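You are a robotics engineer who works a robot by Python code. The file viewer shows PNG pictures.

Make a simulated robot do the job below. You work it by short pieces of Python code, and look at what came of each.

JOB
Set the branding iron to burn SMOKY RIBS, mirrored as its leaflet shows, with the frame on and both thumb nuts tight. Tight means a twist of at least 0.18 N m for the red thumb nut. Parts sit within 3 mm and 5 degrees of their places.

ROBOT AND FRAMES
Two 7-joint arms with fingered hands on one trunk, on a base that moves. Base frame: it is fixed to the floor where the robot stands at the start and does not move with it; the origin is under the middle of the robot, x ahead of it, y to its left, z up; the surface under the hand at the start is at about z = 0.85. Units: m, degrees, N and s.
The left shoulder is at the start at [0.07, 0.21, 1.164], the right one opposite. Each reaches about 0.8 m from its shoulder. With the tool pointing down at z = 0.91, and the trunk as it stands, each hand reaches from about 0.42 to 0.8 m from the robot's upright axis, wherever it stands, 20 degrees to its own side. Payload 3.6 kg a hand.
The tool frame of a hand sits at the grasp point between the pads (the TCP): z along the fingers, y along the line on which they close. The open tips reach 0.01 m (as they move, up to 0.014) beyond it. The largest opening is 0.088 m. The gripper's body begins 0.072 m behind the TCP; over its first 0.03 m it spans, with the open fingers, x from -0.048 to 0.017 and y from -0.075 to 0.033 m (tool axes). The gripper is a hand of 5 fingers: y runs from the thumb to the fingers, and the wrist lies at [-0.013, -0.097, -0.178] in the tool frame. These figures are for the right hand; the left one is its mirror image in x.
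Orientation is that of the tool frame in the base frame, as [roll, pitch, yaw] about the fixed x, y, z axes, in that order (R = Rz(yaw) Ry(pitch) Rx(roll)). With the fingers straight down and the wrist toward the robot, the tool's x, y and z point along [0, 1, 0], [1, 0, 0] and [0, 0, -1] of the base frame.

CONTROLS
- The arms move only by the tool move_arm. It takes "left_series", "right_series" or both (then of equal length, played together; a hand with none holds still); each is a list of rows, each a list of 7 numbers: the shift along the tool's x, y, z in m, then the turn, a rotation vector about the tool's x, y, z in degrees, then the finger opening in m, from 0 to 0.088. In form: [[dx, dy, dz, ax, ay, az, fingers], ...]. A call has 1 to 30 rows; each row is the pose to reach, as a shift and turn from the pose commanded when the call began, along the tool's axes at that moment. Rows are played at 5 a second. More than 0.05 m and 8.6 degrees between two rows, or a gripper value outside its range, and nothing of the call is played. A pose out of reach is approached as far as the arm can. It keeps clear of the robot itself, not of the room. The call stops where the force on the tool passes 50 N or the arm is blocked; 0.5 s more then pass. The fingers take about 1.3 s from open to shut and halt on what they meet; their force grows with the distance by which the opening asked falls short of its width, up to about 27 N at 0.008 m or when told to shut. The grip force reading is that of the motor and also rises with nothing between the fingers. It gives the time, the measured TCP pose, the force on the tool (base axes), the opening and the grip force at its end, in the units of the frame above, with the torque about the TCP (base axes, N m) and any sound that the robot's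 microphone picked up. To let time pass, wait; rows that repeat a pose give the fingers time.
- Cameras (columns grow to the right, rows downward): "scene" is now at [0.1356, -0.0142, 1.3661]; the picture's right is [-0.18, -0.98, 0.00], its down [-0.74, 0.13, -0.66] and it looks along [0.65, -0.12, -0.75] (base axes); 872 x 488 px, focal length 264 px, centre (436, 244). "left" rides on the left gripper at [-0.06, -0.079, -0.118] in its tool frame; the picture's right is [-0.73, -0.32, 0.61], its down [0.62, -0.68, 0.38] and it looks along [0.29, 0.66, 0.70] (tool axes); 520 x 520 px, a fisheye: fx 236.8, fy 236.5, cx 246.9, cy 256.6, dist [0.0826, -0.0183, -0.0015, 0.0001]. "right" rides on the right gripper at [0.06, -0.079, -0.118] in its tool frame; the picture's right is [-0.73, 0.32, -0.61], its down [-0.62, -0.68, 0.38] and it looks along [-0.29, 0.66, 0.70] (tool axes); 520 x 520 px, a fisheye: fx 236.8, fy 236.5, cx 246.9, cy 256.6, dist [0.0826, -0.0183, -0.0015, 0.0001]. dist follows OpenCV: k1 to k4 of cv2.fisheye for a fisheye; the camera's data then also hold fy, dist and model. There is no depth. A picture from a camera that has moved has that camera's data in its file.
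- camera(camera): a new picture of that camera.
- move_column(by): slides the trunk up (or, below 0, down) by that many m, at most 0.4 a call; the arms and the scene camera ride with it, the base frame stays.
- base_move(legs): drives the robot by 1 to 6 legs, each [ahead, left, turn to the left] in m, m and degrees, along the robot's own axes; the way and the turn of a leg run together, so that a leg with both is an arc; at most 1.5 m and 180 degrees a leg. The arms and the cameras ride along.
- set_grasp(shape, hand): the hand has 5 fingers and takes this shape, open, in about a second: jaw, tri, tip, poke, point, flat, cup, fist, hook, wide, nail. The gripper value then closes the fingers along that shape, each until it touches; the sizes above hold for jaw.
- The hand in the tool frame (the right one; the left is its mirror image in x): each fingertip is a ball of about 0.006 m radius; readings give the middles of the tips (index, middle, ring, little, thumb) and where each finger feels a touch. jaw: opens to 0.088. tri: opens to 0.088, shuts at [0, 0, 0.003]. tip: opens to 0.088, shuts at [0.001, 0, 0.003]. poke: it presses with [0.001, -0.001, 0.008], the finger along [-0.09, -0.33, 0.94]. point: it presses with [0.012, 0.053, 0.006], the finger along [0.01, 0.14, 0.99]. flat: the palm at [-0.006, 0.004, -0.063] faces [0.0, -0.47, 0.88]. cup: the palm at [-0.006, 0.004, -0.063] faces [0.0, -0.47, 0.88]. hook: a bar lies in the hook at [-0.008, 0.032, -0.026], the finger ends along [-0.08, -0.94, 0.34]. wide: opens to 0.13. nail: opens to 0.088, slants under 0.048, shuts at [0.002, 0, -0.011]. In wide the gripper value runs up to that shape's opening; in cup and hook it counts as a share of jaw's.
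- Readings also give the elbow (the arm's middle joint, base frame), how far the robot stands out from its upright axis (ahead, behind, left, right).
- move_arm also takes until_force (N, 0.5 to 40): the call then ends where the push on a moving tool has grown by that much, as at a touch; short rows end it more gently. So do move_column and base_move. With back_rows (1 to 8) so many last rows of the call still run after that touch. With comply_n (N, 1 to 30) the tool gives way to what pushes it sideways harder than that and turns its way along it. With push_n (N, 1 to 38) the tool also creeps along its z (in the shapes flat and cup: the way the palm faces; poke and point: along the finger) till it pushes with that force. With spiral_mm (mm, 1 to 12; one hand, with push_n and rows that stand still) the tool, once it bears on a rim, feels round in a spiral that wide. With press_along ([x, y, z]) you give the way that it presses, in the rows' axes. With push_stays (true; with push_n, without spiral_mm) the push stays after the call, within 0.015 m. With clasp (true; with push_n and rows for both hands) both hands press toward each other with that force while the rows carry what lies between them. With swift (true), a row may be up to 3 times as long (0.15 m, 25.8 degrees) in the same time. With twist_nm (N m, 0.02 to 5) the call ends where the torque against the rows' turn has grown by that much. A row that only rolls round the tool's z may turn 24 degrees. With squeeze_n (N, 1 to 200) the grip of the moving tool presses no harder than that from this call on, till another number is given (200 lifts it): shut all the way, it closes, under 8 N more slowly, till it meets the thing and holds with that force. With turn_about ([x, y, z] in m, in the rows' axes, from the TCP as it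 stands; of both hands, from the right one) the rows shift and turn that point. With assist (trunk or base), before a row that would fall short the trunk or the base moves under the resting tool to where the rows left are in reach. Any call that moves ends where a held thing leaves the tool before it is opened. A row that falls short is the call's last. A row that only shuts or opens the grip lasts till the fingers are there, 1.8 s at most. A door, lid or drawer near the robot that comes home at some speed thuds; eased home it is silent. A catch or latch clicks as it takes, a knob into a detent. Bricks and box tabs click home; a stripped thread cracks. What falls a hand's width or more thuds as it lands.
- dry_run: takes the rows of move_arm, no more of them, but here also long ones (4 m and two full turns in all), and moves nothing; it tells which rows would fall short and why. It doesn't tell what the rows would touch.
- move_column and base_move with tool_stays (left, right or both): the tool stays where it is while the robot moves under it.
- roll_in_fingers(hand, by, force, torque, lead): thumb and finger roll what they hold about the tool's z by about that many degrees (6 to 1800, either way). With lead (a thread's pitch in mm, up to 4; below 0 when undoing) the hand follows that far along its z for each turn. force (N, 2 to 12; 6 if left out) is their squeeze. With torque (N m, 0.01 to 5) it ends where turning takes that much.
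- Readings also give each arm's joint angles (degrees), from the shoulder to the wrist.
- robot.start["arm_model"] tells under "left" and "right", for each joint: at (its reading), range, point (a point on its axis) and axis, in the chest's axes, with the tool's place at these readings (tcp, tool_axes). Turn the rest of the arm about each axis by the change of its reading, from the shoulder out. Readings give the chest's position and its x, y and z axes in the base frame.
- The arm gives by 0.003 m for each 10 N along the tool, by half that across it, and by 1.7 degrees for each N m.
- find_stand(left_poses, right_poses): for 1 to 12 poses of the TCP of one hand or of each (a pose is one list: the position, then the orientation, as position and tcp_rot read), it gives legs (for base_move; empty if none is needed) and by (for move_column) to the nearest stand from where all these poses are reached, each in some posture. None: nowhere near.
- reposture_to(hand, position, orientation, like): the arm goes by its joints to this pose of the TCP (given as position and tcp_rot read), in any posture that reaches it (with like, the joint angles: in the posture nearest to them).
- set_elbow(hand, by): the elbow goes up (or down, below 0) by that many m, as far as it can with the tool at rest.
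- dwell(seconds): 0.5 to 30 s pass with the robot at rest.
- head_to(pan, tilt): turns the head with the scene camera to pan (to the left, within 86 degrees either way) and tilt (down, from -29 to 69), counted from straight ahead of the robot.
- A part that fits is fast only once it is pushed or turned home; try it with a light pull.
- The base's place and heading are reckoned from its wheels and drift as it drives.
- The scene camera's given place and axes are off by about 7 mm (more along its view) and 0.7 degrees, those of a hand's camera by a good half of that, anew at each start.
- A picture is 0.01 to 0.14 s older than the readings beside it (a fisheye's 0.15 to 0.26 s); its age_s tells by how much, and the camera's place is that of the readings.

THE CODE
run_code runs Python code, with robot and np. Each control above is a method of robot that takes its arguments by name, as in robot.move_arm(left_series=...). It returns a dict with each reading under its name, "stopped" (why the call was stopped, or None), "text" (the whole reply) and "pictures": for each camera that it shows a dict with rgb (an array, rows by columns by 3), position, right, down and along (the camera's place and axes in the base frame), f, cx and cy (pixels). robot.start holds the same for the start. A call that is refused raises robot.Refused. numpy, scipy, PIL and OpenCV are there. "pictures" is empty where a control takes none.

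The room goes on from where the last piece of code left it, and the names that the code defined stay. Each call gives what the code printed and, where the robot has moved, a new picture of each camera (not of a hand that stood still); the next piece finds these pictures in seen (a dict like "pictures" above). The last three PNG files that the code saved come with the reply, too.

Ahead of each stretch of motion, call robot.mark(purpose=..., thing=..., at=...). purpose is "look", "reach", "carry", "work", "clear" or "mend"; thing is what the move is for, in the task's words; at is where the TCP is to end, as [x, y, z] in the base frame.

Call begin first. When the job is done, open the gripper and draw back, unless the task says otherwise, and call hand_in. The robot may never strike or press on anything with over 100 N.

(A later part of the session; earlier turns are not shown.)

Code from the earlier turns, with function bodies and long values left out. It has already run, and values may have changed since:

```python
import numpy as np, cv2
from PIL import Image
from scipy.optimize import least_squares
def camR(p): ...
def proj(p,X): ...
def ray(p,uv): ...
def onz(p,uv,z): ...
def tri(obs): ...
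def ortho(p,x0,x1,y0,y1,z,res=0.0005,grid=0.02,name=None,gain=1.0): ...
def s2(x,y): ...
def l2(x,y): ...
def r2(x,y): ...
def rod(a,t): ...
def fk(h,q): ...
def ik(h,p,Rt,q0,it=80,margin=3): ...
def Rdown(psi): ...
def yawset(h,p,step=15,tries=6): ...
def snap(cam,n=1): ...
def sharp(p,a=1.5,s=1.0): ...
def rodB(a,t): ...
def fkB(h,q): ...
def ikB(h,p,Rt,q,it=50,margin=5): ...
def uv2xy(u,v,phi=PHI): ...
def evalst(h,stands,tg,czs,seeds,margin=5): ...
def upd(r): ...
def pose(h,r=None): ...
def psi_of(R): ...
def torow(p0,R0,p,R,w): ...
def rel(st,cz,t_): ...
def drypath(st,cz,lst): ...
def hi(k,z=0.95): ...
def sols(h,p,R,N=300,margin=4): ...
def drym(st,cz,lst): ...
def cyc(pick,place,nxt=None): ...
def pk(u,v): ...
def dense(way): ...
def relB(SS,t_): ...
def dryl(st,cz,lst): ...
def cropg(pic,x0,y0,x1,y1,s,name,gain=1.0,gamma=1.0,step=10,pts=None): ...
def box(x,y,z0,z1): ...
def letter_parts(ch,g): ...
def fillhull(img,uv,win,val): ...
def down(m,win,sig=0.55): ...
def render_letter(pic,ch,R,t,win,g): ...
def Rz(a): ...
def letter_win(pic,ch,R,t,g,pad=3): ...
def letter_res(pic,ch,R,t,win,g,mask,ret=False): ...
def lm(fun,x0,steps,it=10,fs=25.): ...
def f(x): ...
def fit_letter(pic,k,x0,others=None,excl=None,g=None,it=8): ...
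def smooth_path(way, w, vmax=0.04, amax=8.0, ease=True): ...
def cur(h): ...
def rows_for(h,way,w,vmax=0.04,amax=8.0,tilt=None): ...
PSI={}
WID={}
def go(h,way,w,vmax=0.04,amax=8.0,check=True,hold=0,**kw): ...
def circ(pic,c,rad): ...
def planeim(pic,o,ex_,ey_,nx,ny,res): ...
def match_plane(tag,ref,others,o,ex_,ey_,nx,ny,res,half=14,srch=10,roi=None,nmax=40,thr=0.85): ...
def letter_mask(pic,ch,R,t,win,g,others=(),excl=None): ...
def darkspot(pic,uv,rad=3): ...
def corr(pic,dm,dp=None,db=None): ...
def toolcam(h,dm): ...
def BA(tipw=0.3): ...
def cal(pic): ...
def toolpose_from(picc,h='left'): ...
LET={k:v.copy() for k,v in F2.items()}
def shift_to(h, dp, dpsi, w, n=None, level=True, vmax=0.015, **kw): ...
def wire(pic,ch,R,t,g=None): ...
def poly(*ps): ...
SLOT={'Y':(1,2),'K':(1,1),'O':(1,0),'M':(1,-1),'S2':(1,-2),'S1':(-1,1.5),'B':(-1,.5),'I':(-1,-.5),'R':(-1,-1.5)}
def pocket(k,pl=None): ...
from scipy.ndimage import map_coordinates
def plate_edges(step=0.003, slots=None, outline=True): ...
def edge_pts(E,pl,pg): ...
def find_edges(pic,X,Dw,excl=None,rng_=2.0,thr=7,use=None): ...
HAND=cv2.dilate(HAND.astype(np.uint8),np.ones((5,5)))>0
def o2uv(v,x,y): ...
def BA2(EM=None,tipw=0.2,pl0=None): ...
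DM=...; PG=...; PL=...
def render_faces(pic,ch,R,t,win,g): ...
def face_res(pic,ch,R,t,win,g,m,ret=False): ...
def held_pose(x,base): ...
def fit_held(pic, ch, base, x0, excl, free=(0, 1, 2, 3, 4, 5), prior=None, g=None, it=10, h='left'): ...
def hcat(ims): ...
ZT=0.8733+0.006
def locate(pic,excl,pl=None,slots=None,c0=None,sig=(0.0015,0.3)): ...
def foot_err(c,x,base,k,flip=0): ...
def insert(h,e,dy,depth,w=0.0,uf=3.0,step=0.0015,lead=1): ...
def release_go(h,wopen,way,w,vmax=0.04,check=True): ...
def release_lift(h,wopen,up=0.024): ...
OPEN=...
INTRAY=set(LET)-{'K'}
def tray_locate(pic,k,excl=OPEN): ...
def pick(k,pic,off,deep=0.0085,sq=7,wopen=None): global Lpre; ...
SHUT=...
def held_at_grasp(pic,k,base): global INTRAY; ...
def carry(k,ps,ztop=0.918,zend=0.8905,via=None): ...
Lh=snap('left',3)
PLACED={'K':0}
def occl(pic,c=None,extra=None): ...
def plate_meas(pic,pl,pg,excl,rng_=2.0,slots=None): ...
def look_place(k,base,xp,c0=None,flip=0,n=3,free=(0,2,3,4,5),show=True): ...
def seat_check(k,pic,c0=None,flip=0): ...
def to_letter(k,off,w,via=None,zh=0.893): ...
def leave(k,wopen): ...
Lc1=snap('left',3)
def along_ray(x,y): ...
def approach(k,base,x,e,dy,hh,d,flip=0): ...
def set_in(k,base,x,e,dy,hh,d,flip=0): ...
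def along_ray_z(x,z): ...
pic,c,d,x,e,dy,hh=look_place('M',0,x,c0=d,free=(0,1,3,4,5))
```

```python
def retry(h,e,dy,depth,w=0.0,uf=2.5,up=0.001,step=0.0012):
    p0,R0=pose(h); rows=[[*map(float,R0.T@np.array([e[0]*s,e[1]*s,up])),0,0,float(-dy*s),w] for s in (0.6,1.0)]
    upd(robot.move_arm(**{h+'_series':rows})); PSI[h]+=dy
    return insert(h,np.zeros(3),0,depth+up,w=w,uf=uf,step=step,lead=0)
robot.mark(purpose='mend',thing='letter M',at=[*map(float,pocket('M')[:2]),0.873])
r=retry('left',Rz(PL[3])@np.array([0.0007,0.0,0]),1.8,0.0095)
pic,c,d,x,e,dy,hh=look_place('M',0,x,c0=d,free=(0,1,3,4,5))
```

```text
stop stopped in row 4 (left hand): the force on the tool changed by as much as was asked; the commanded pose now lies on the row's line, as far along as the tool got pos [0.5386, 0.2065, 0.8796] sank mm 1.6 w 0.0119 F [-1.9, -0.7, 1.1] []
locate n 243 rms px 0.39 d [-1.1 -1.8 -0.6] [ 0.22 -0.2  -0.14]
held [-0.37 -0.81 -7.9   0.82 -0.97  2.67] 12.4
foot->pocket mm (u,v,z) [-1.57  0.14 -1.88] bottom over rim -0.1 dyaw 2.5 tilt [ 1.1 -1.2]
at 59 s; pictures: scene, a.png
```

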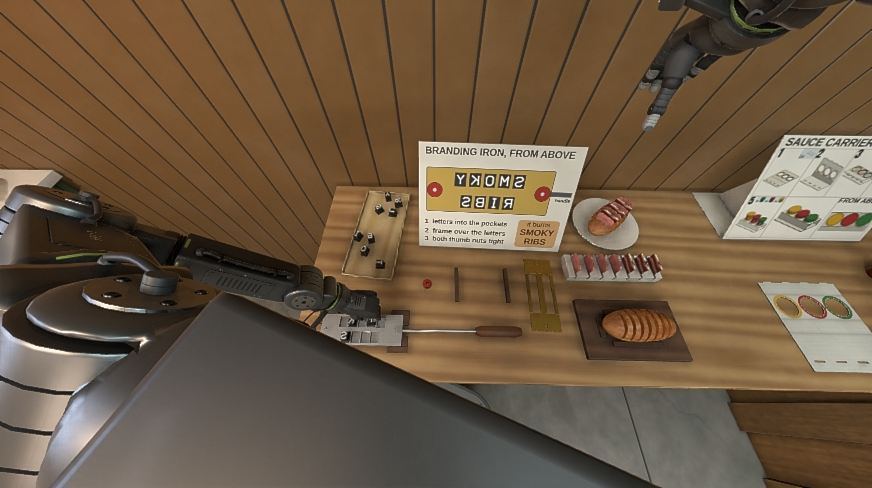

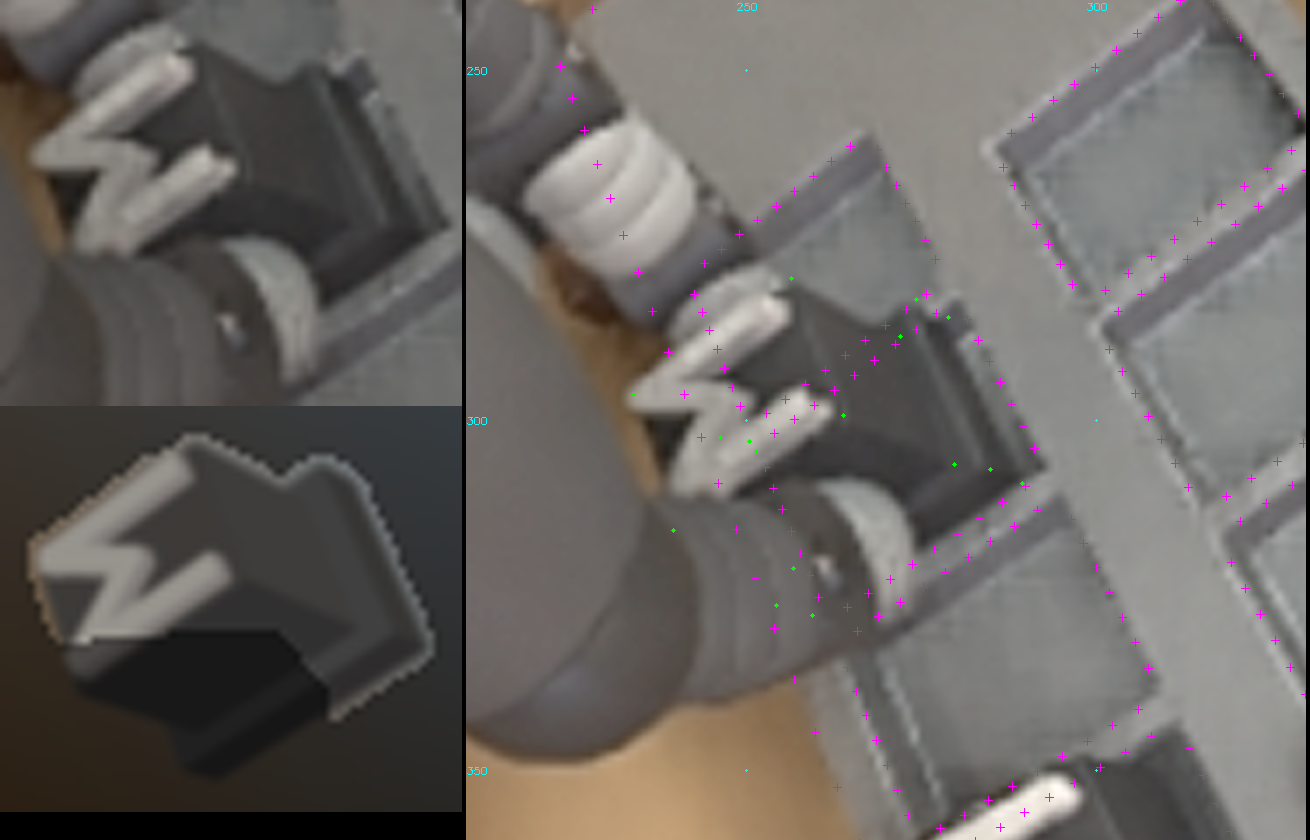

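```python
ee=Rz(PL[3])@np.array([-0.0014,0.0,0])
r=shift_to('left',[ee[0],ee[1],0.002],0,0.0,n=2)
pic,c,d,x,e,dy,hh=look_place('M',0,x,c0=d,free=(0,1,3,4,5))
```

```text
left stop None pos [0.538, 0.2062, 0.8823] rot [-179.8, 0.4, -14.1] w 0.0116 grip 7.3 F [-0.2, -0.4, -0.2] tips [[-0.0015, 0.0093, 0.0045], [0.0004, -0.0144, 0.0017]]
locate n 246 rms px 0.4 d [-1.1 -1.2 -0.4] [ 0.14 -0.12 -0.07]
held [-0.03 -0.88 -7.9   1.02  0.35  4.54] 12.1
foot->pocket mm (u,v,z) [-2.6  -0.46 -2.79] bottom over rim 0.8 dyaw 4.4 tilt [-0.2 -1.4]
at 60 s; pictures: scene, a.png
```

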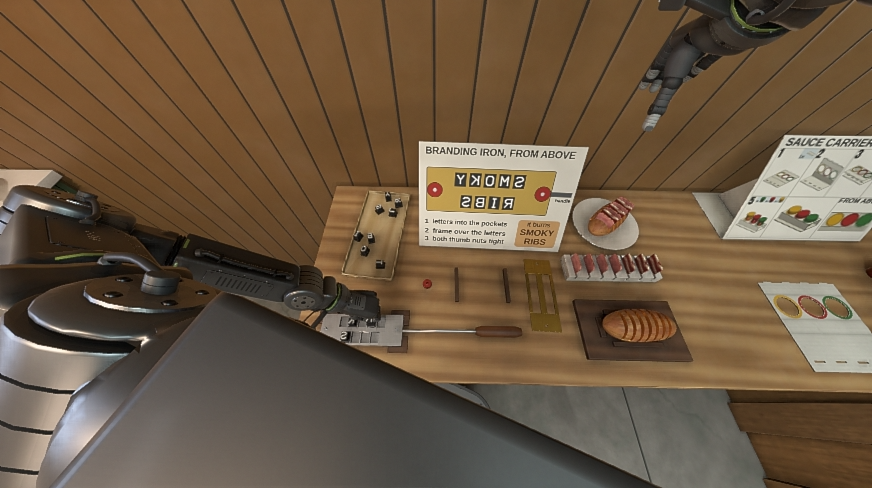

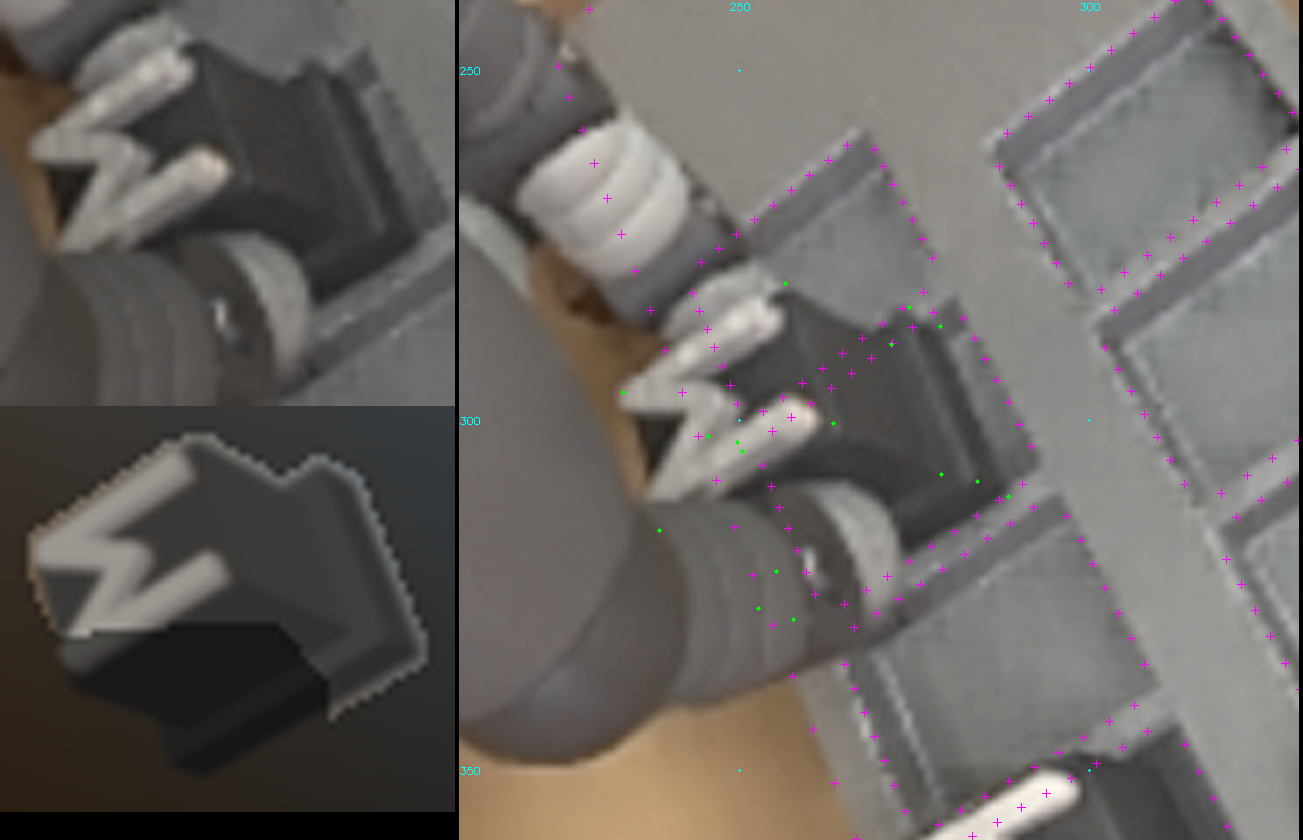

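```python
r=shift_to('left',[e[0],e[1],0.0005],dy*0.85,0.0,n=2)
pic,c,d,x,e,dy,hh=look_place('M',0,x,c0=d,free=(0,1,3,4,5))
```

```text
left stop None pos [0.5358, 0.2091, 0.8806] rot [-179.8, 0.0, -10.6] w 0.0103 grip 7.0 F [-1.1, -0.3, -0.7] tips [[0.0001, 0.0102, 0.0045], [0.0004, -0.0144, 0.0017]]
locate n 188 rms px 0.2 d [-0.7 -0.8 -0.1] [ 0.13  0.09 -0.18]
held [-0.4  -0.38 -7.9   3.26  0.42  3.08] 13.4
foot->pocket mm (u,v,z) [ 0.87 -0.65 -3.31] bottom over rim 1.3 dyaw -0.4 tilt [-0.  -3.5]
at 61 s; pictures: scene, left, a.png
```

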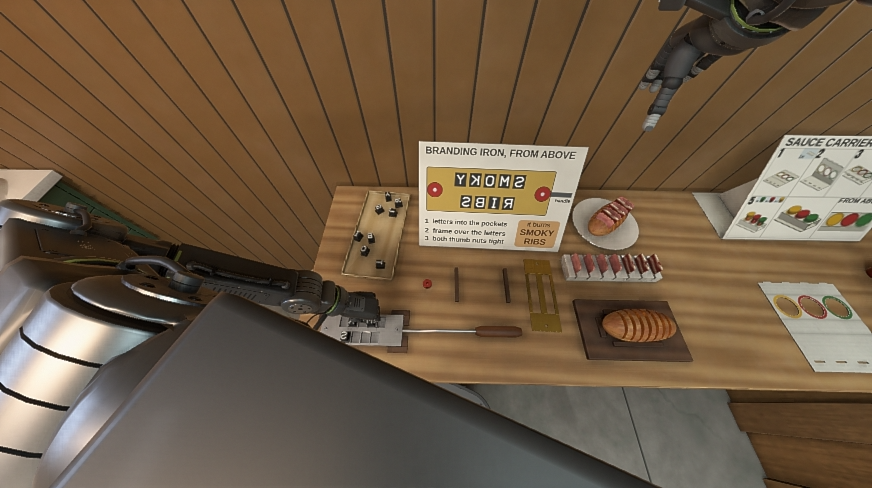

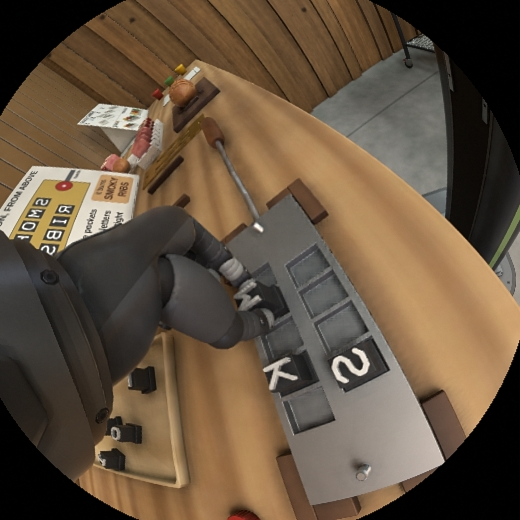

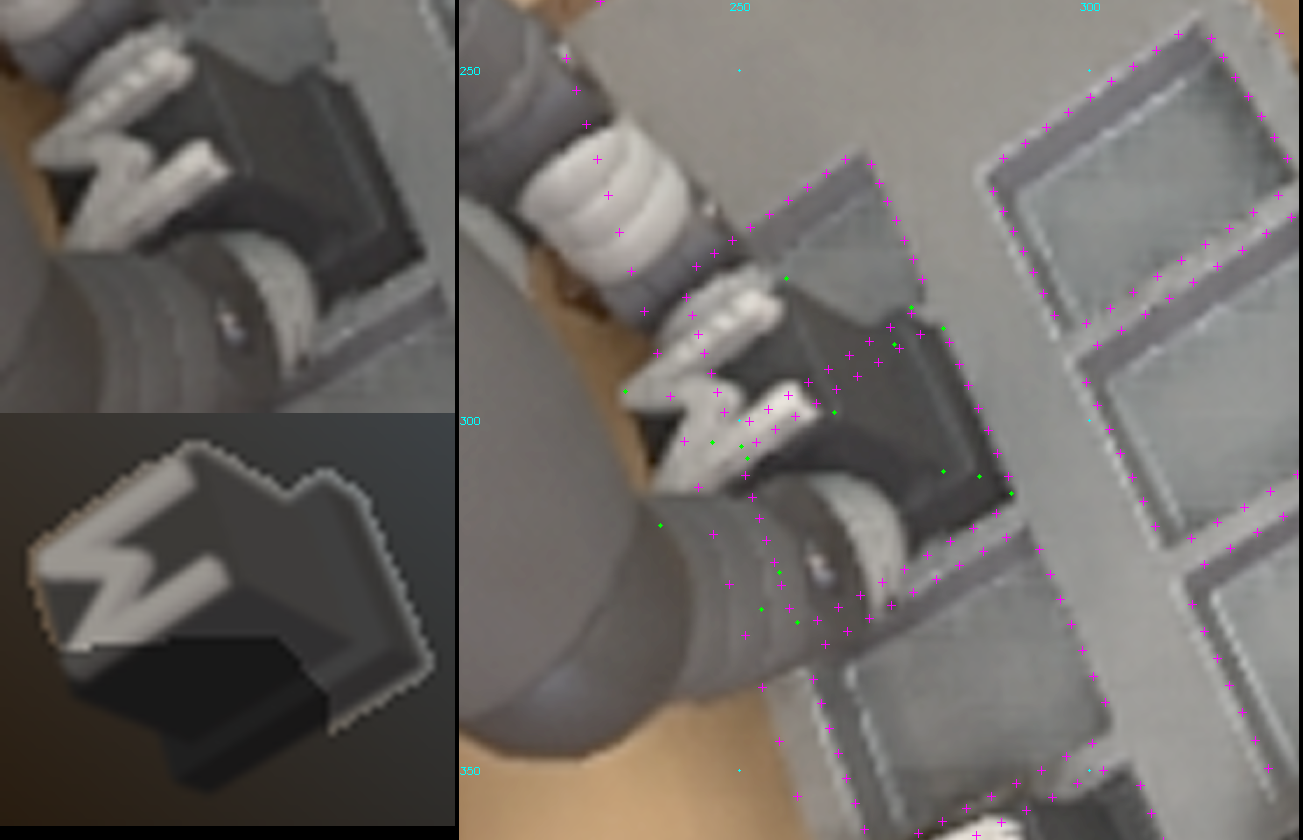

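```python
robot.mark(purpose='carry',thing='letter M',at=[*map(float,pocket('M')[:2]),0.873])
picM=pic; dM=d
r=insert('left',e*0.85,0,hh+0.0095,uf=2.5,step=0.0012,lead=1)
pic,c,d,x,e,dy,hh=look_place('M',0,x,c0=d,free=(0,1,3,4,5))
```

```text
stop stopped in row 11 (left hand): the force on the tool changed by as much as was asked; the commanded pose now lies on the row's line, as far along as the tool got pos [0.5368, 0.2075, 0.875] sank mm 5.6 w 0.0102 F [-0.5, -1.1, -0.2] []
locate n 183 rms px 0.22 d [-1.2 -0.5  0. ] [ 0.08  0.07 -0.21]
held [-0.5  -0.27 -7.9   2.01 -1.49  3.82] 14.6
foot->pocket mm (u,v,z) [0.67 0.82 4.11] bottom over rim -6.1 dyaw 0.3 tilt [ 1.8 -2.2]
at 64 s; pictures: scene, left, a.png
```

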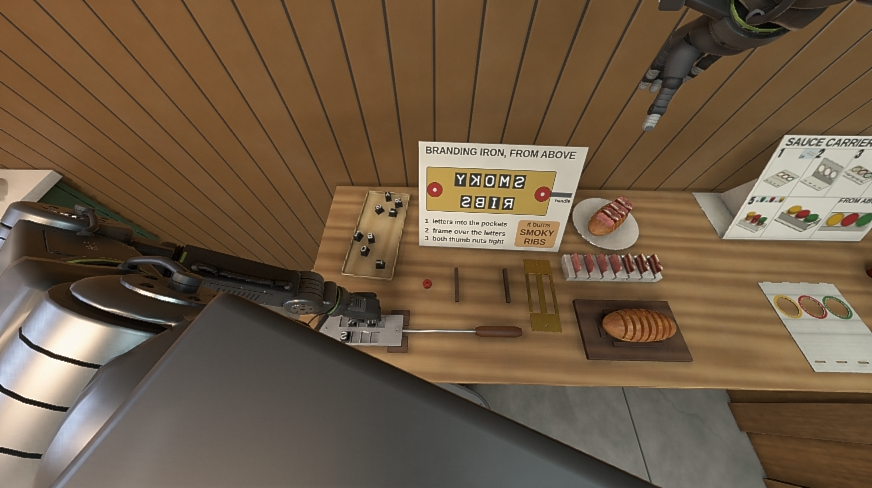

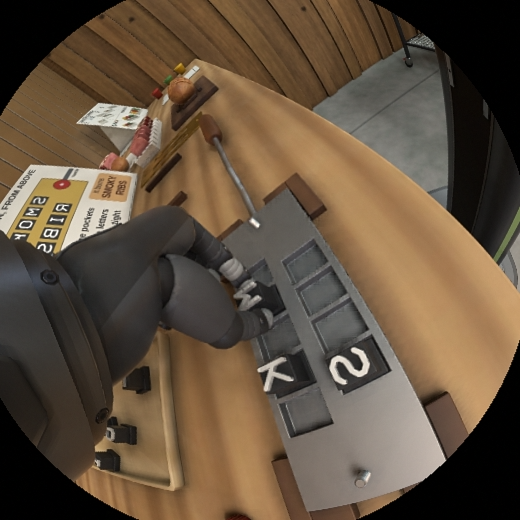

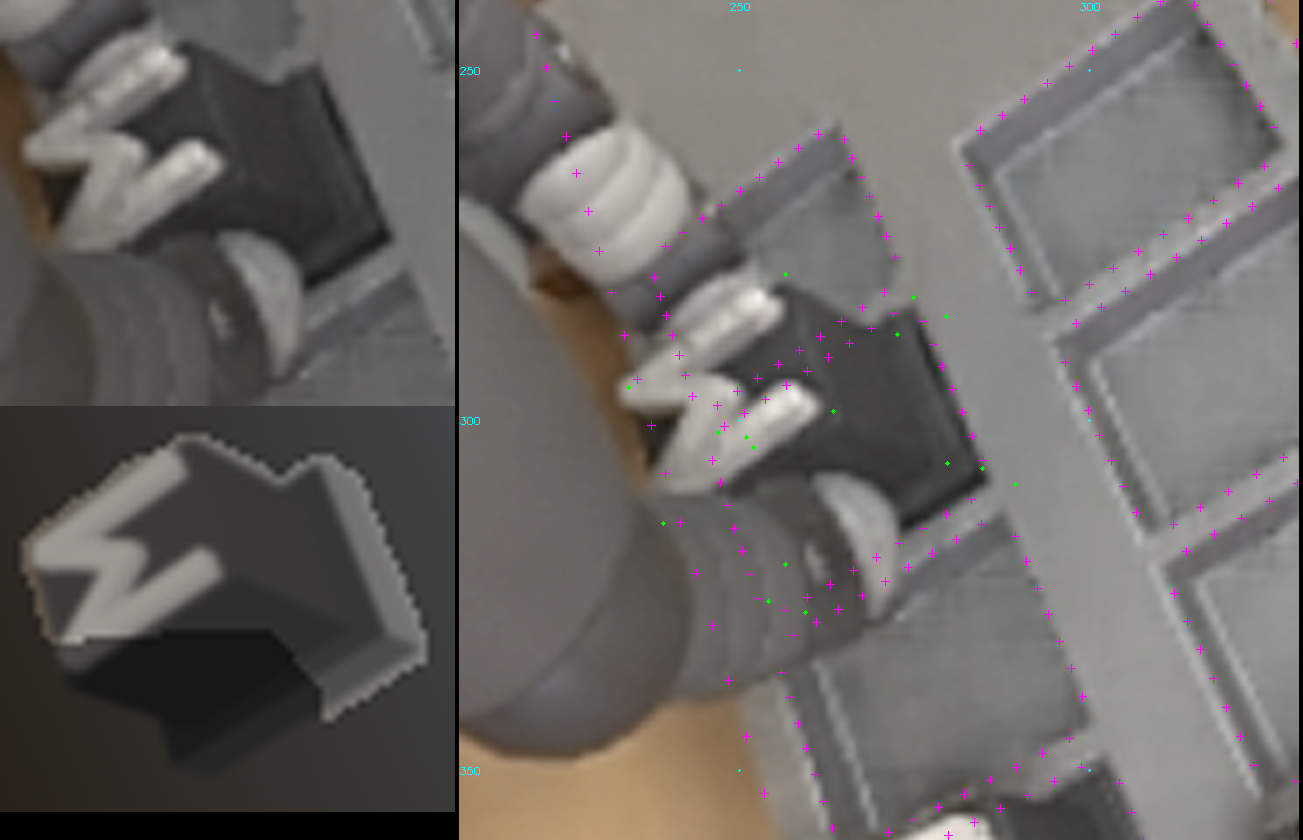

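```python
a=leave('M',0.024); Image.fromarray(a).save('b.png')
Lb=to_letter('O',0,0.032)
cropg(Lb,210,230,340,360,5,'a.png',gain=1.3,gamma=0.7)
def edge_report(pp,dd,slots):
    c_,_=locate(pp,occl(pp),c0=dd,slots=slots); E=plate_edges(slots=slots); X=edge_pts(E,PL,PG); Q=Rz(PL[3]); Dw=np.c_[E['D'],np.zeros(len(X))]@Q.T
    q=dict(c_); q['rgb']=255*(c_['rgb']/255.)**0.75; ok,uv,n=find_edges(q,X,Dw,occl(pp),3.0,thr=4.0)
    Xm=np.array([onz(c_,u,PL[2]) for u in uv]); off=np.sum(((Xm-X)@Q)[:,:2]*E['N'],1); loc=(X-PL[:3])@Q
    for kind in (0,1):
        for N in ((1,0),(-1,0),(0,1),(0,-1)):
            for row in ((1,-1) if kind else (0,)):
                s=ok&(E['kind']==kind)&(E['N']==N).all(1)&((np.sign(loc[:,0])==row)|(row==0))
                if s.sum()>3: print('  kind',kind,'N',N,'row',row,s.sum(),'off mm %.2f sd %.2f'%(np.median(off[s])*1e3,off[s].std()*1e3))
    return c_
c_=edge_report(picM,dM,['Y','O','S2','B','I','R'])
cropg(picM,330,300,460,480,6,'c.png',gain=1.2,gamma=0.7,step=50,pts=proj(c_,edge_pts(plate_edges(0.006),PL,PG)));
```

```text
stop None [0.5376, 0.2051, 0.898] 0.0255
locate n 200 rms px 0.26 d [-0.8 -0.7 -2.9] [ 0.24  0.13 -0.16]
left rows 12 stop None pos [0.7468 0.2089 0.8915] rot [-179.9, 0.2, 61.3] err mm [-2.9  2.3 -1.5] w 0.0313 grip 0.0 F [0.0, 0.4, -0.7]
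q [-6.5, 65.5, -34.7, 103.9, 13.0, -36.2, 64.2]
locate n 188 rms px 0.2 d [-0.7 -0.8 -0.1] [ 0.13  0.09 -0.18]
  kind 0 N (1, 0) row 0 28 off mm 0.03 sd 0.06
  kind 0 N (-1, 0) row 0 67 off mm -0.52 sd 0.16
  kind 0 N (0, 1) row 0 21 off mm -0.03 sd 0.06
  kind 0 N (0, -1) row 0 21 off mm 0.21 sd 0.91
  kind 1 N (1, 0) row 1 20 off mm -0.12 sd 0.14
  kind 1 N (1, 0) row -1 21 off mm -0.03 sd 0.09
  kind 1 N (-1, 0) row 1 12 off mm -0.06 sd 0.05
  kind 1 N (-1, 0) row -1 21 off mm -0.11 sd 0.05
  kind 1 N (0, 1) row 1 7 off mm 0.34 sd 0.21
  kind 1 N (0, 1) row -1 27 off mm 0.06 sd 0.13
  kind 1 N (0, -1) row 1 11 off mm 0.12 sd 0.09
  kind 1 N (0, -1) row -1 21 off mm 0.12 sd 0.40
at 68 s; pictures: scene, left, b.png, a.png, c.png
```

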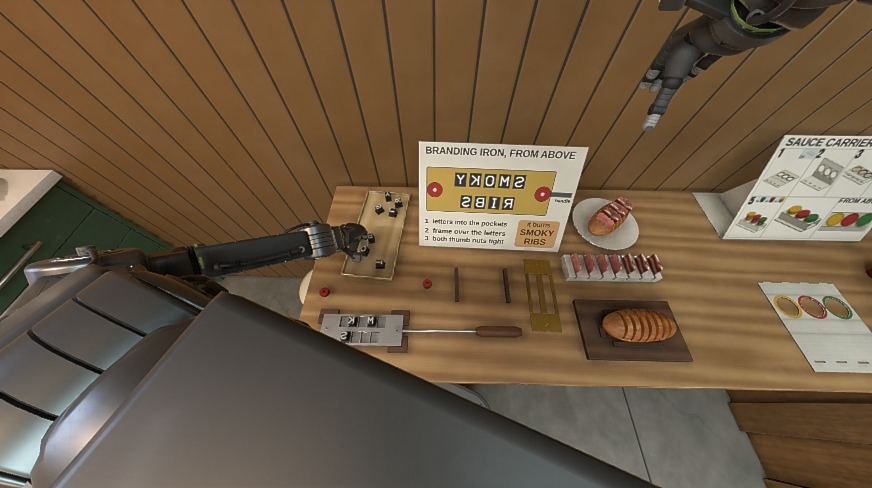

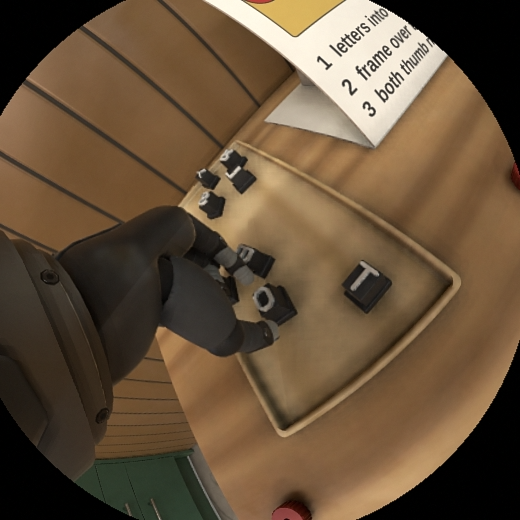

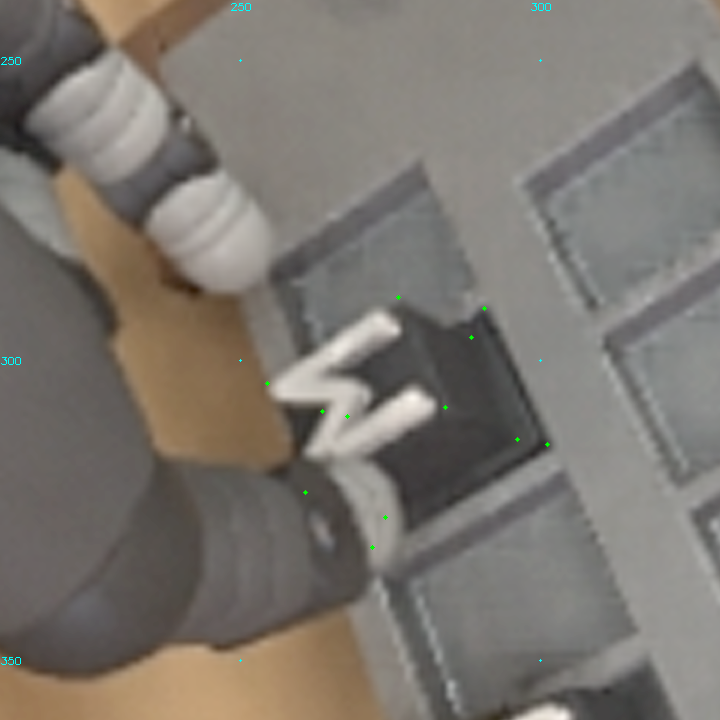

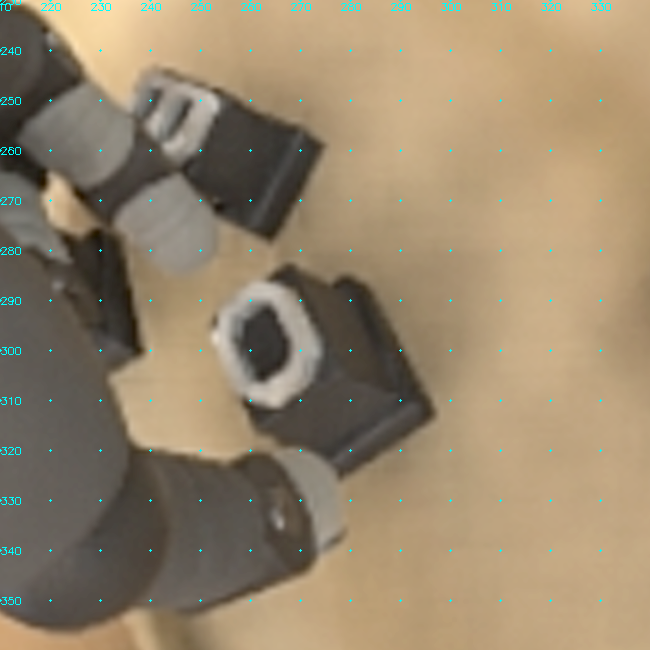

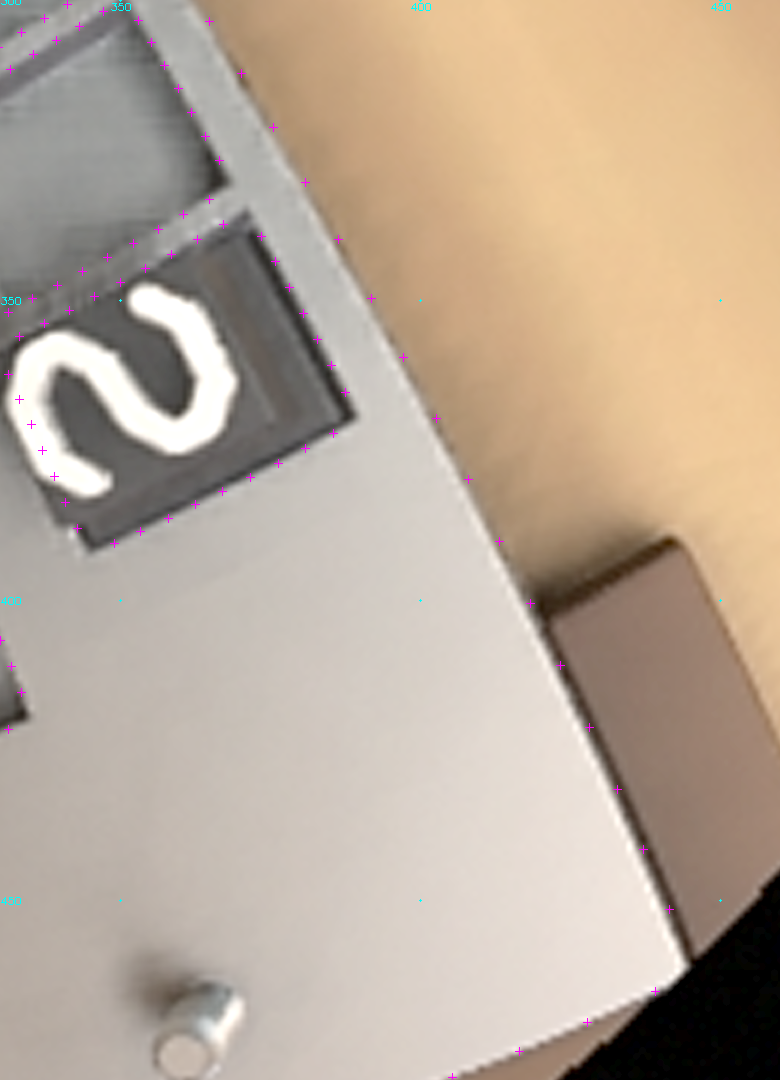

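```python
_pe=plate_edges
def plate_edges(step=0.003,slots=None,outline=True):
    E=_pe(step,slots,outline); s=(E['kind']==0)&(E['N'][:,0]==-1); E['U'][s,0]+=0.0005; return E
def tray_locate(pic,k,excl=OPEN):
    c=cal(pic); obs=[]; tl=[]; oth={j:LET[j] for j in INTRAY}
    for j in INTRAY:
        uv=proj(c,LET[j][:3]-[0,0,0.008]); q=np.round(uv).astype(int)
        if np.hypot(*(uv-[247,257]))>215 or excl[q[1]-3:q[1]+4,q[0]-3:q[0]+4].any() and j!=k or np.linalg.norm(LET[j][:3]-c['position'])>0.29: continue
        try: x,rms,im=fit_letter(c,j,LET[j],oth,excl,it=5)
        except Exception: continue
        tl.append(im); obs.append((j,proj(c,x[:3]-[0,0,0.006]),x,rms))
    if not obs: print('no letters to register on'); return c,None
    f=lambda a: np.r_[np.concatenate([(proj(corr(pic,DM,a),LET[j][:3]-[0,0,0.006])-uv)/(0.5 if j!=k else 0.3) for j,uv,_,_ in obs]),a[:3]/0.001,a[3:]/np.radians([0.12,0.12,0.25])]
    s=least_squares(f,np.zeros(6),loss='soft_l1',x_scale=0.001); print('tray d',(s.x[:3]*1000).round(1),np.degrees(s.x[3:]).round(2),[(j,((x-LET[j])*[1e3,1e3,0,1])[[0,1,3]].round(1).tolist(),round(float(r),1)) for j,_,x,r in obs])
    c=corr(pic,DM,s.x); x=None
    if k is not None: x,rms,im=fit_letter(c,k,LET[k],oth,excl,it=5)
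    return c,x
def held_at_grasp(pic,k,base):
    global INTRAY
    INTRAY=INTRAY-{k}; c,_=tray_locate(pic,None,HAND)
    pt,Rt=toolpose_from(c); z=pt[2]-ZT
    x,rms,im=fit_held(pic,k,base,[0,0,z,0,0,0],SHUT,free=(0,1,3,4,5)); print('at grasp',(x*[1e3,1e3,1e3,1,1,1]).round(2),round(rms,1)); return x,im
GY=0.0; WID['left']=0.0285
r=pick('O',Lb,0,sq=10)
Lc1=snap('left',3); xg,img=held_at_grasp(Lc1,'O',90)
assert 0.012<r['left_width']<0.021 and abs(xg[0])<0.003 and np.abs(xg[3:]).max()<5
r=carry('O',PL[3],zend=0.886)
pic,c,d,x,e,dy,hh=look_place('O',90,xg,free=(0,1,3,4,5))
Image.fromarray(hcat([cropg(q,225,265,300,340,6,None,gain=1.3,gamma=0.7) for q in (Lpre,Lc1,pic)])).save('b.png')
```

```text
tray d [-1.   0.1  0. ] [ 0.01  0.05 -0.26] [('O', [1.2, 0.3, 0.1], 9.1), ('L', [2.4, 1.0, -0.2], 38.7), ('B', [1.1, 0.4, -0.5], 9.3), ('S2', [2.1, 1.2, -0.4], 11.9), ('T', [1.3, 0.2, -0.1], 7.9)]
O [  0.7497   0.2065   0.8793 -28.859 ] shift [  4.   -2.8 -21.5] 0.2
None [0.7518, 0.2063, 0.8695] [-0.2, 0.4, -0.7]
w 0.0178 grip 8.8 touch [[0.0005, 0.009, 0.0053], None, None, None, [-0.0006, -0.0116, 0.003]] tips [[0.0002, 0.0128, 0.0033], [-0.0007, -0.0144, 0.0026]] F [-0.5, -0.7, 1.7]
tray d [ 0.5  0.4 -0.3] [0.02 0.01 0.  ] [('L', [0.6, -0.7, -0.0], 37.2), ('S2', [0.2, -0.7, -0.8], 11.2), ('T', [-0.4, -0.5, -0.0], 7.7)]
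at grasp [-0.51 -0.37 -9.68  0.66  0.47  0.27] 10.3
13 None [0.54, 0.2332, 0.8879] [-179.9, 0.1, 75.7] w 0.0168 touch [[-0.001, 0.0095, 0.0034], None, None, None, [-0.0008, -0.0111, 0.0018]] q [-38.3, 57.0, -33.7, 128.3, -28.3, -62.9, 96.9]
locate n 137 rms px 0.29 d [-0.9  2.5 -0.9] [-0.74  0.12 -0.42]
held [-1.43 -0.03 -9.68  1.19  0.36 -1.11] 11.2
foot->pocket mm (u,v,z) [  1.83  -1.21 -10.08] bottom over rim 8.1 dyaw -0.6 tilt [1.2 0.5]
at 74 s; pictures: scene, left, a.png, b.png
```

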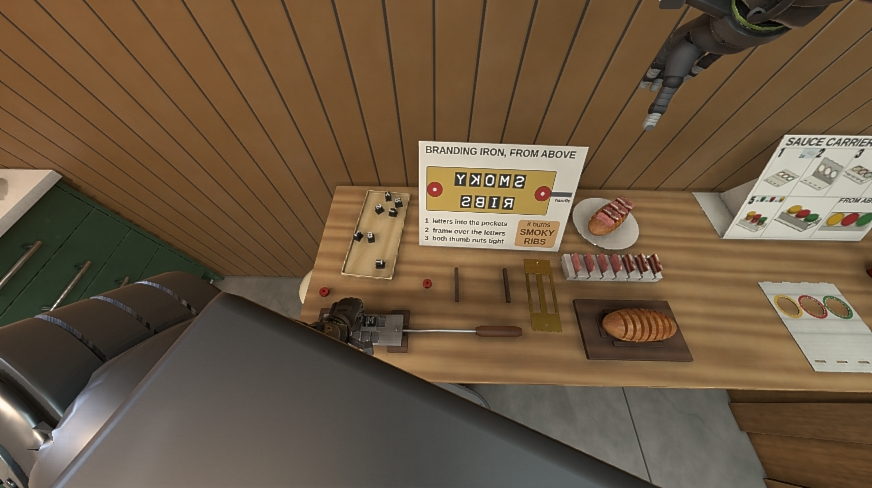

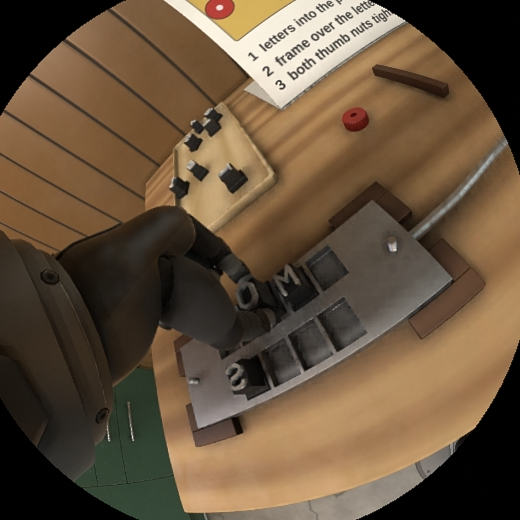

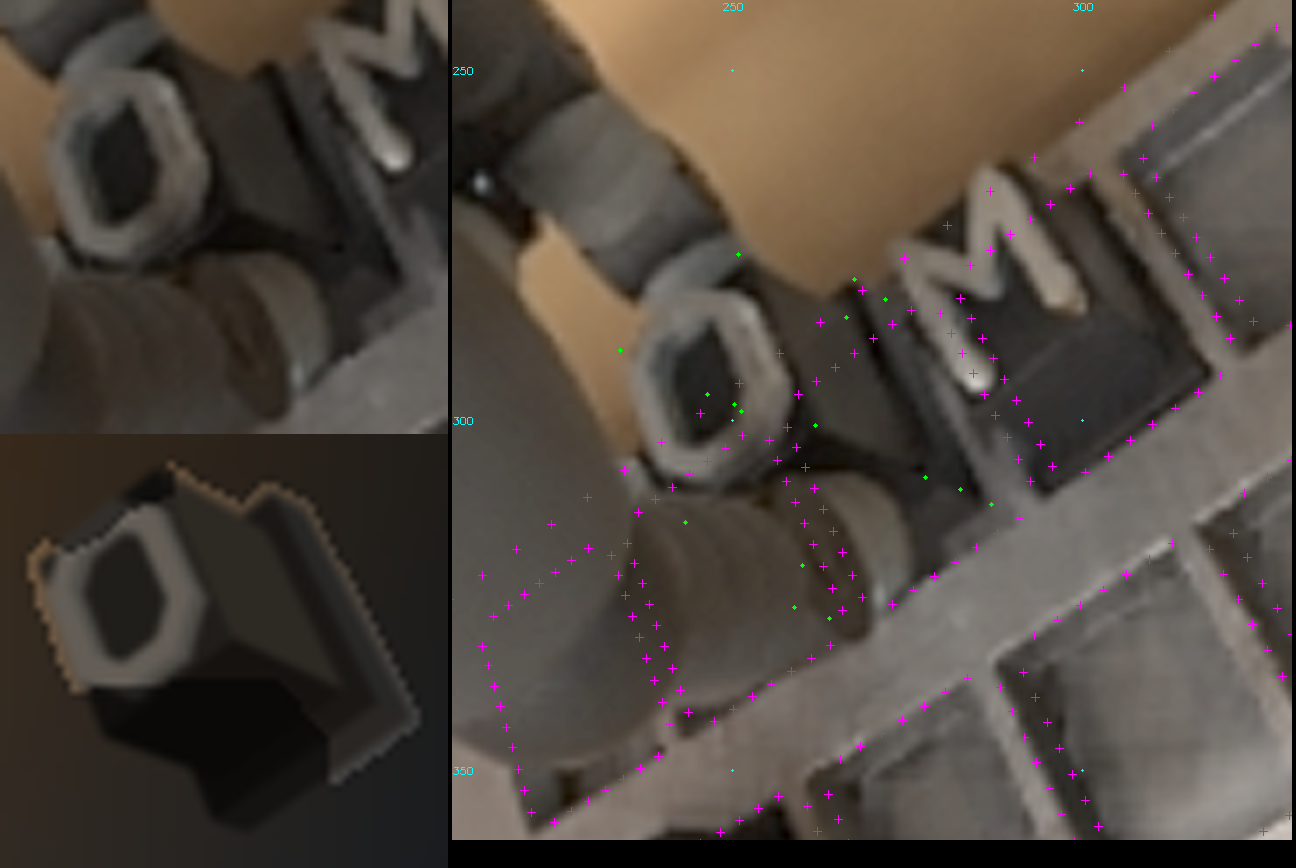

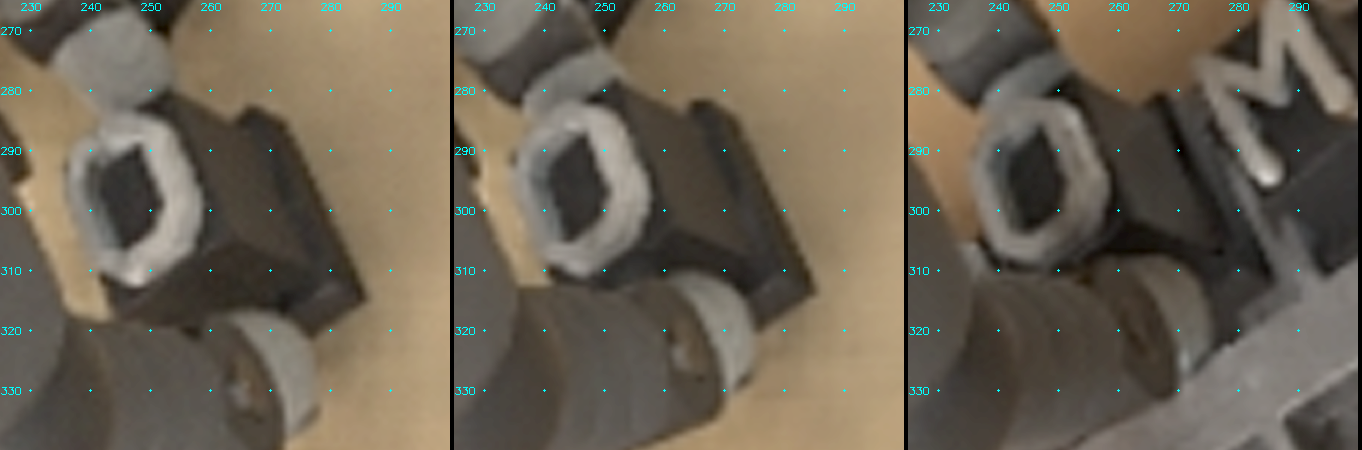

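```python
def edge_score(pic,d,E,X,Dw,excl,GX):
    c=corr(pic,DM,d); uv=proj(c,X); t=proj(c,X+Dw*0.001)-uv; t/=np.linalg.norm(t,axis=1)[:,None]
    gx=np.stack([map_coordinates(g,[uv[:,1],uv[:,0]],order=1,mode='nearest') for g in GX],-1)
    gn=np.linalg.norm(gx[:,:3]*(-t[:,1:2])+gx[:,3:]*t[:,0:1],axis=1); return np.sqrt(np.minimum(gn,40))
def locate(pic,excl,pl=None,slots=None,c0=None,sig=(0.0018,0.3),verbose=True):
    pl=PL if pl is None else pl; d=np.zeros(6); c=cal(pic)
    I=cv2.GaussianBlur((255*(pic['rgb']/255.)**0.75).astype(np.float32),(0,0),0.6); GX=[cv2.Sobel(I[...,k],cv2.CV_32F,1,0)/8 for k in range(3)]+[cv2.Sobel(I[...,k],cv2.CV_32F,0,1)/8 for k in range(3)]
    E=plate_edges(); X=edge_pts(E,pl,PG); Q=Rz(pl[3]); Dw=np.c_[E['D'],np.zeros(len(X))]@Q.T; uv=proj(c,X); q=np.clip(np.round(uv).astype(int),0,519)
    ok=~cv2.dilate(excl.astype(np.uint8),np.ones((5,5)))[q[:,1],q[:,0]].astype(bool)&(np.hypot(uv[:,0]-247,uv[:,1]-257)<270)&(uv.min(1)>6)&(uv.max(1)<513); X=X[ok]; Dw=Dw[ok]
    best=[]
    for a in np.arange(-4,4.1,0.8):
        for b in np.arange(-4,4.1,0.8):
            for z in np.arange(-3,3.1,1.0):
                dd=np.r_[np.array([a,b,z])*1e-3,0,0,0]; best.append((edge_score(pic,dd,E,X,Dw,excl,GX).mean(),dd))
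    best.sort(key=lambda t:-t[0]); out=[]
    for sc,d in [best[0],best[3]]+([(0,np.array(c0,float))] if c0 is not None else []):
        for rng_ in (1.8,1.3,1.1):
            c=corr(pic,DM,d); E_,uv,n=plate_meas(c,pl,PG,excl,rng_,slots); X_=edge_pts(E_,pl,PG); pc=np.array(cal(pic)['position'])
            f=lambda a: np.r_[np.sum((proj(corr(pic,DM,a),X_)-uv)*n,1)/0.4,a[:3]/sig[0],a[3:5]/np.radians(0.12),a[5]/np.radians(sig[1])]
            s=least_squares(f,d,loss='soft_l1',x_scale=0.001); d=s.x
        out.append((edge_score(pic,d,E,X,Dw,excl,GX).mean(),d,len(X_),0.4*np.sqrt(np.mean(s.fun[:-6]**2))))
    sc,d,n,rms=max(out,key=lambda t:t[0])
    if verbose: print('locate n',n,'rms px',round(rms,2),'score',[round(float(o[0]),2) for o in out],'d',(d[:3]*1000).round(1),np.degrees(d[3:]).round(2))
    return corr(pic,DM,d),d
pic,c,d,x,e,dy,hh=look_place('O',90,x,c0=d,free=(0,1,3,4,5))
cropg(pic,170,180,470,450,4,'b.png',gain=1.3,gamma=0.7,step=50,pts=proj(c,edge_pts(plate_edges(0.006),PL,PG)));
```

```text
locate n 178 rms px 0.18 score [5.51, 5.51, 4.69] d [-1.7 -2.8  0.1] [ 0.05  0.23 -0.15]
held [-1.43 -0.03 -9.68  1.19  0.36 -1.12] 11.1
foot->pocket mm (u,v,z) [  2.29   2.04 -11.4 ] bottom over rim 9.4 dyaw -0.9 tilt [ 1.5 -0.2]
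at 74 s; pictures: a.png, b.png
```

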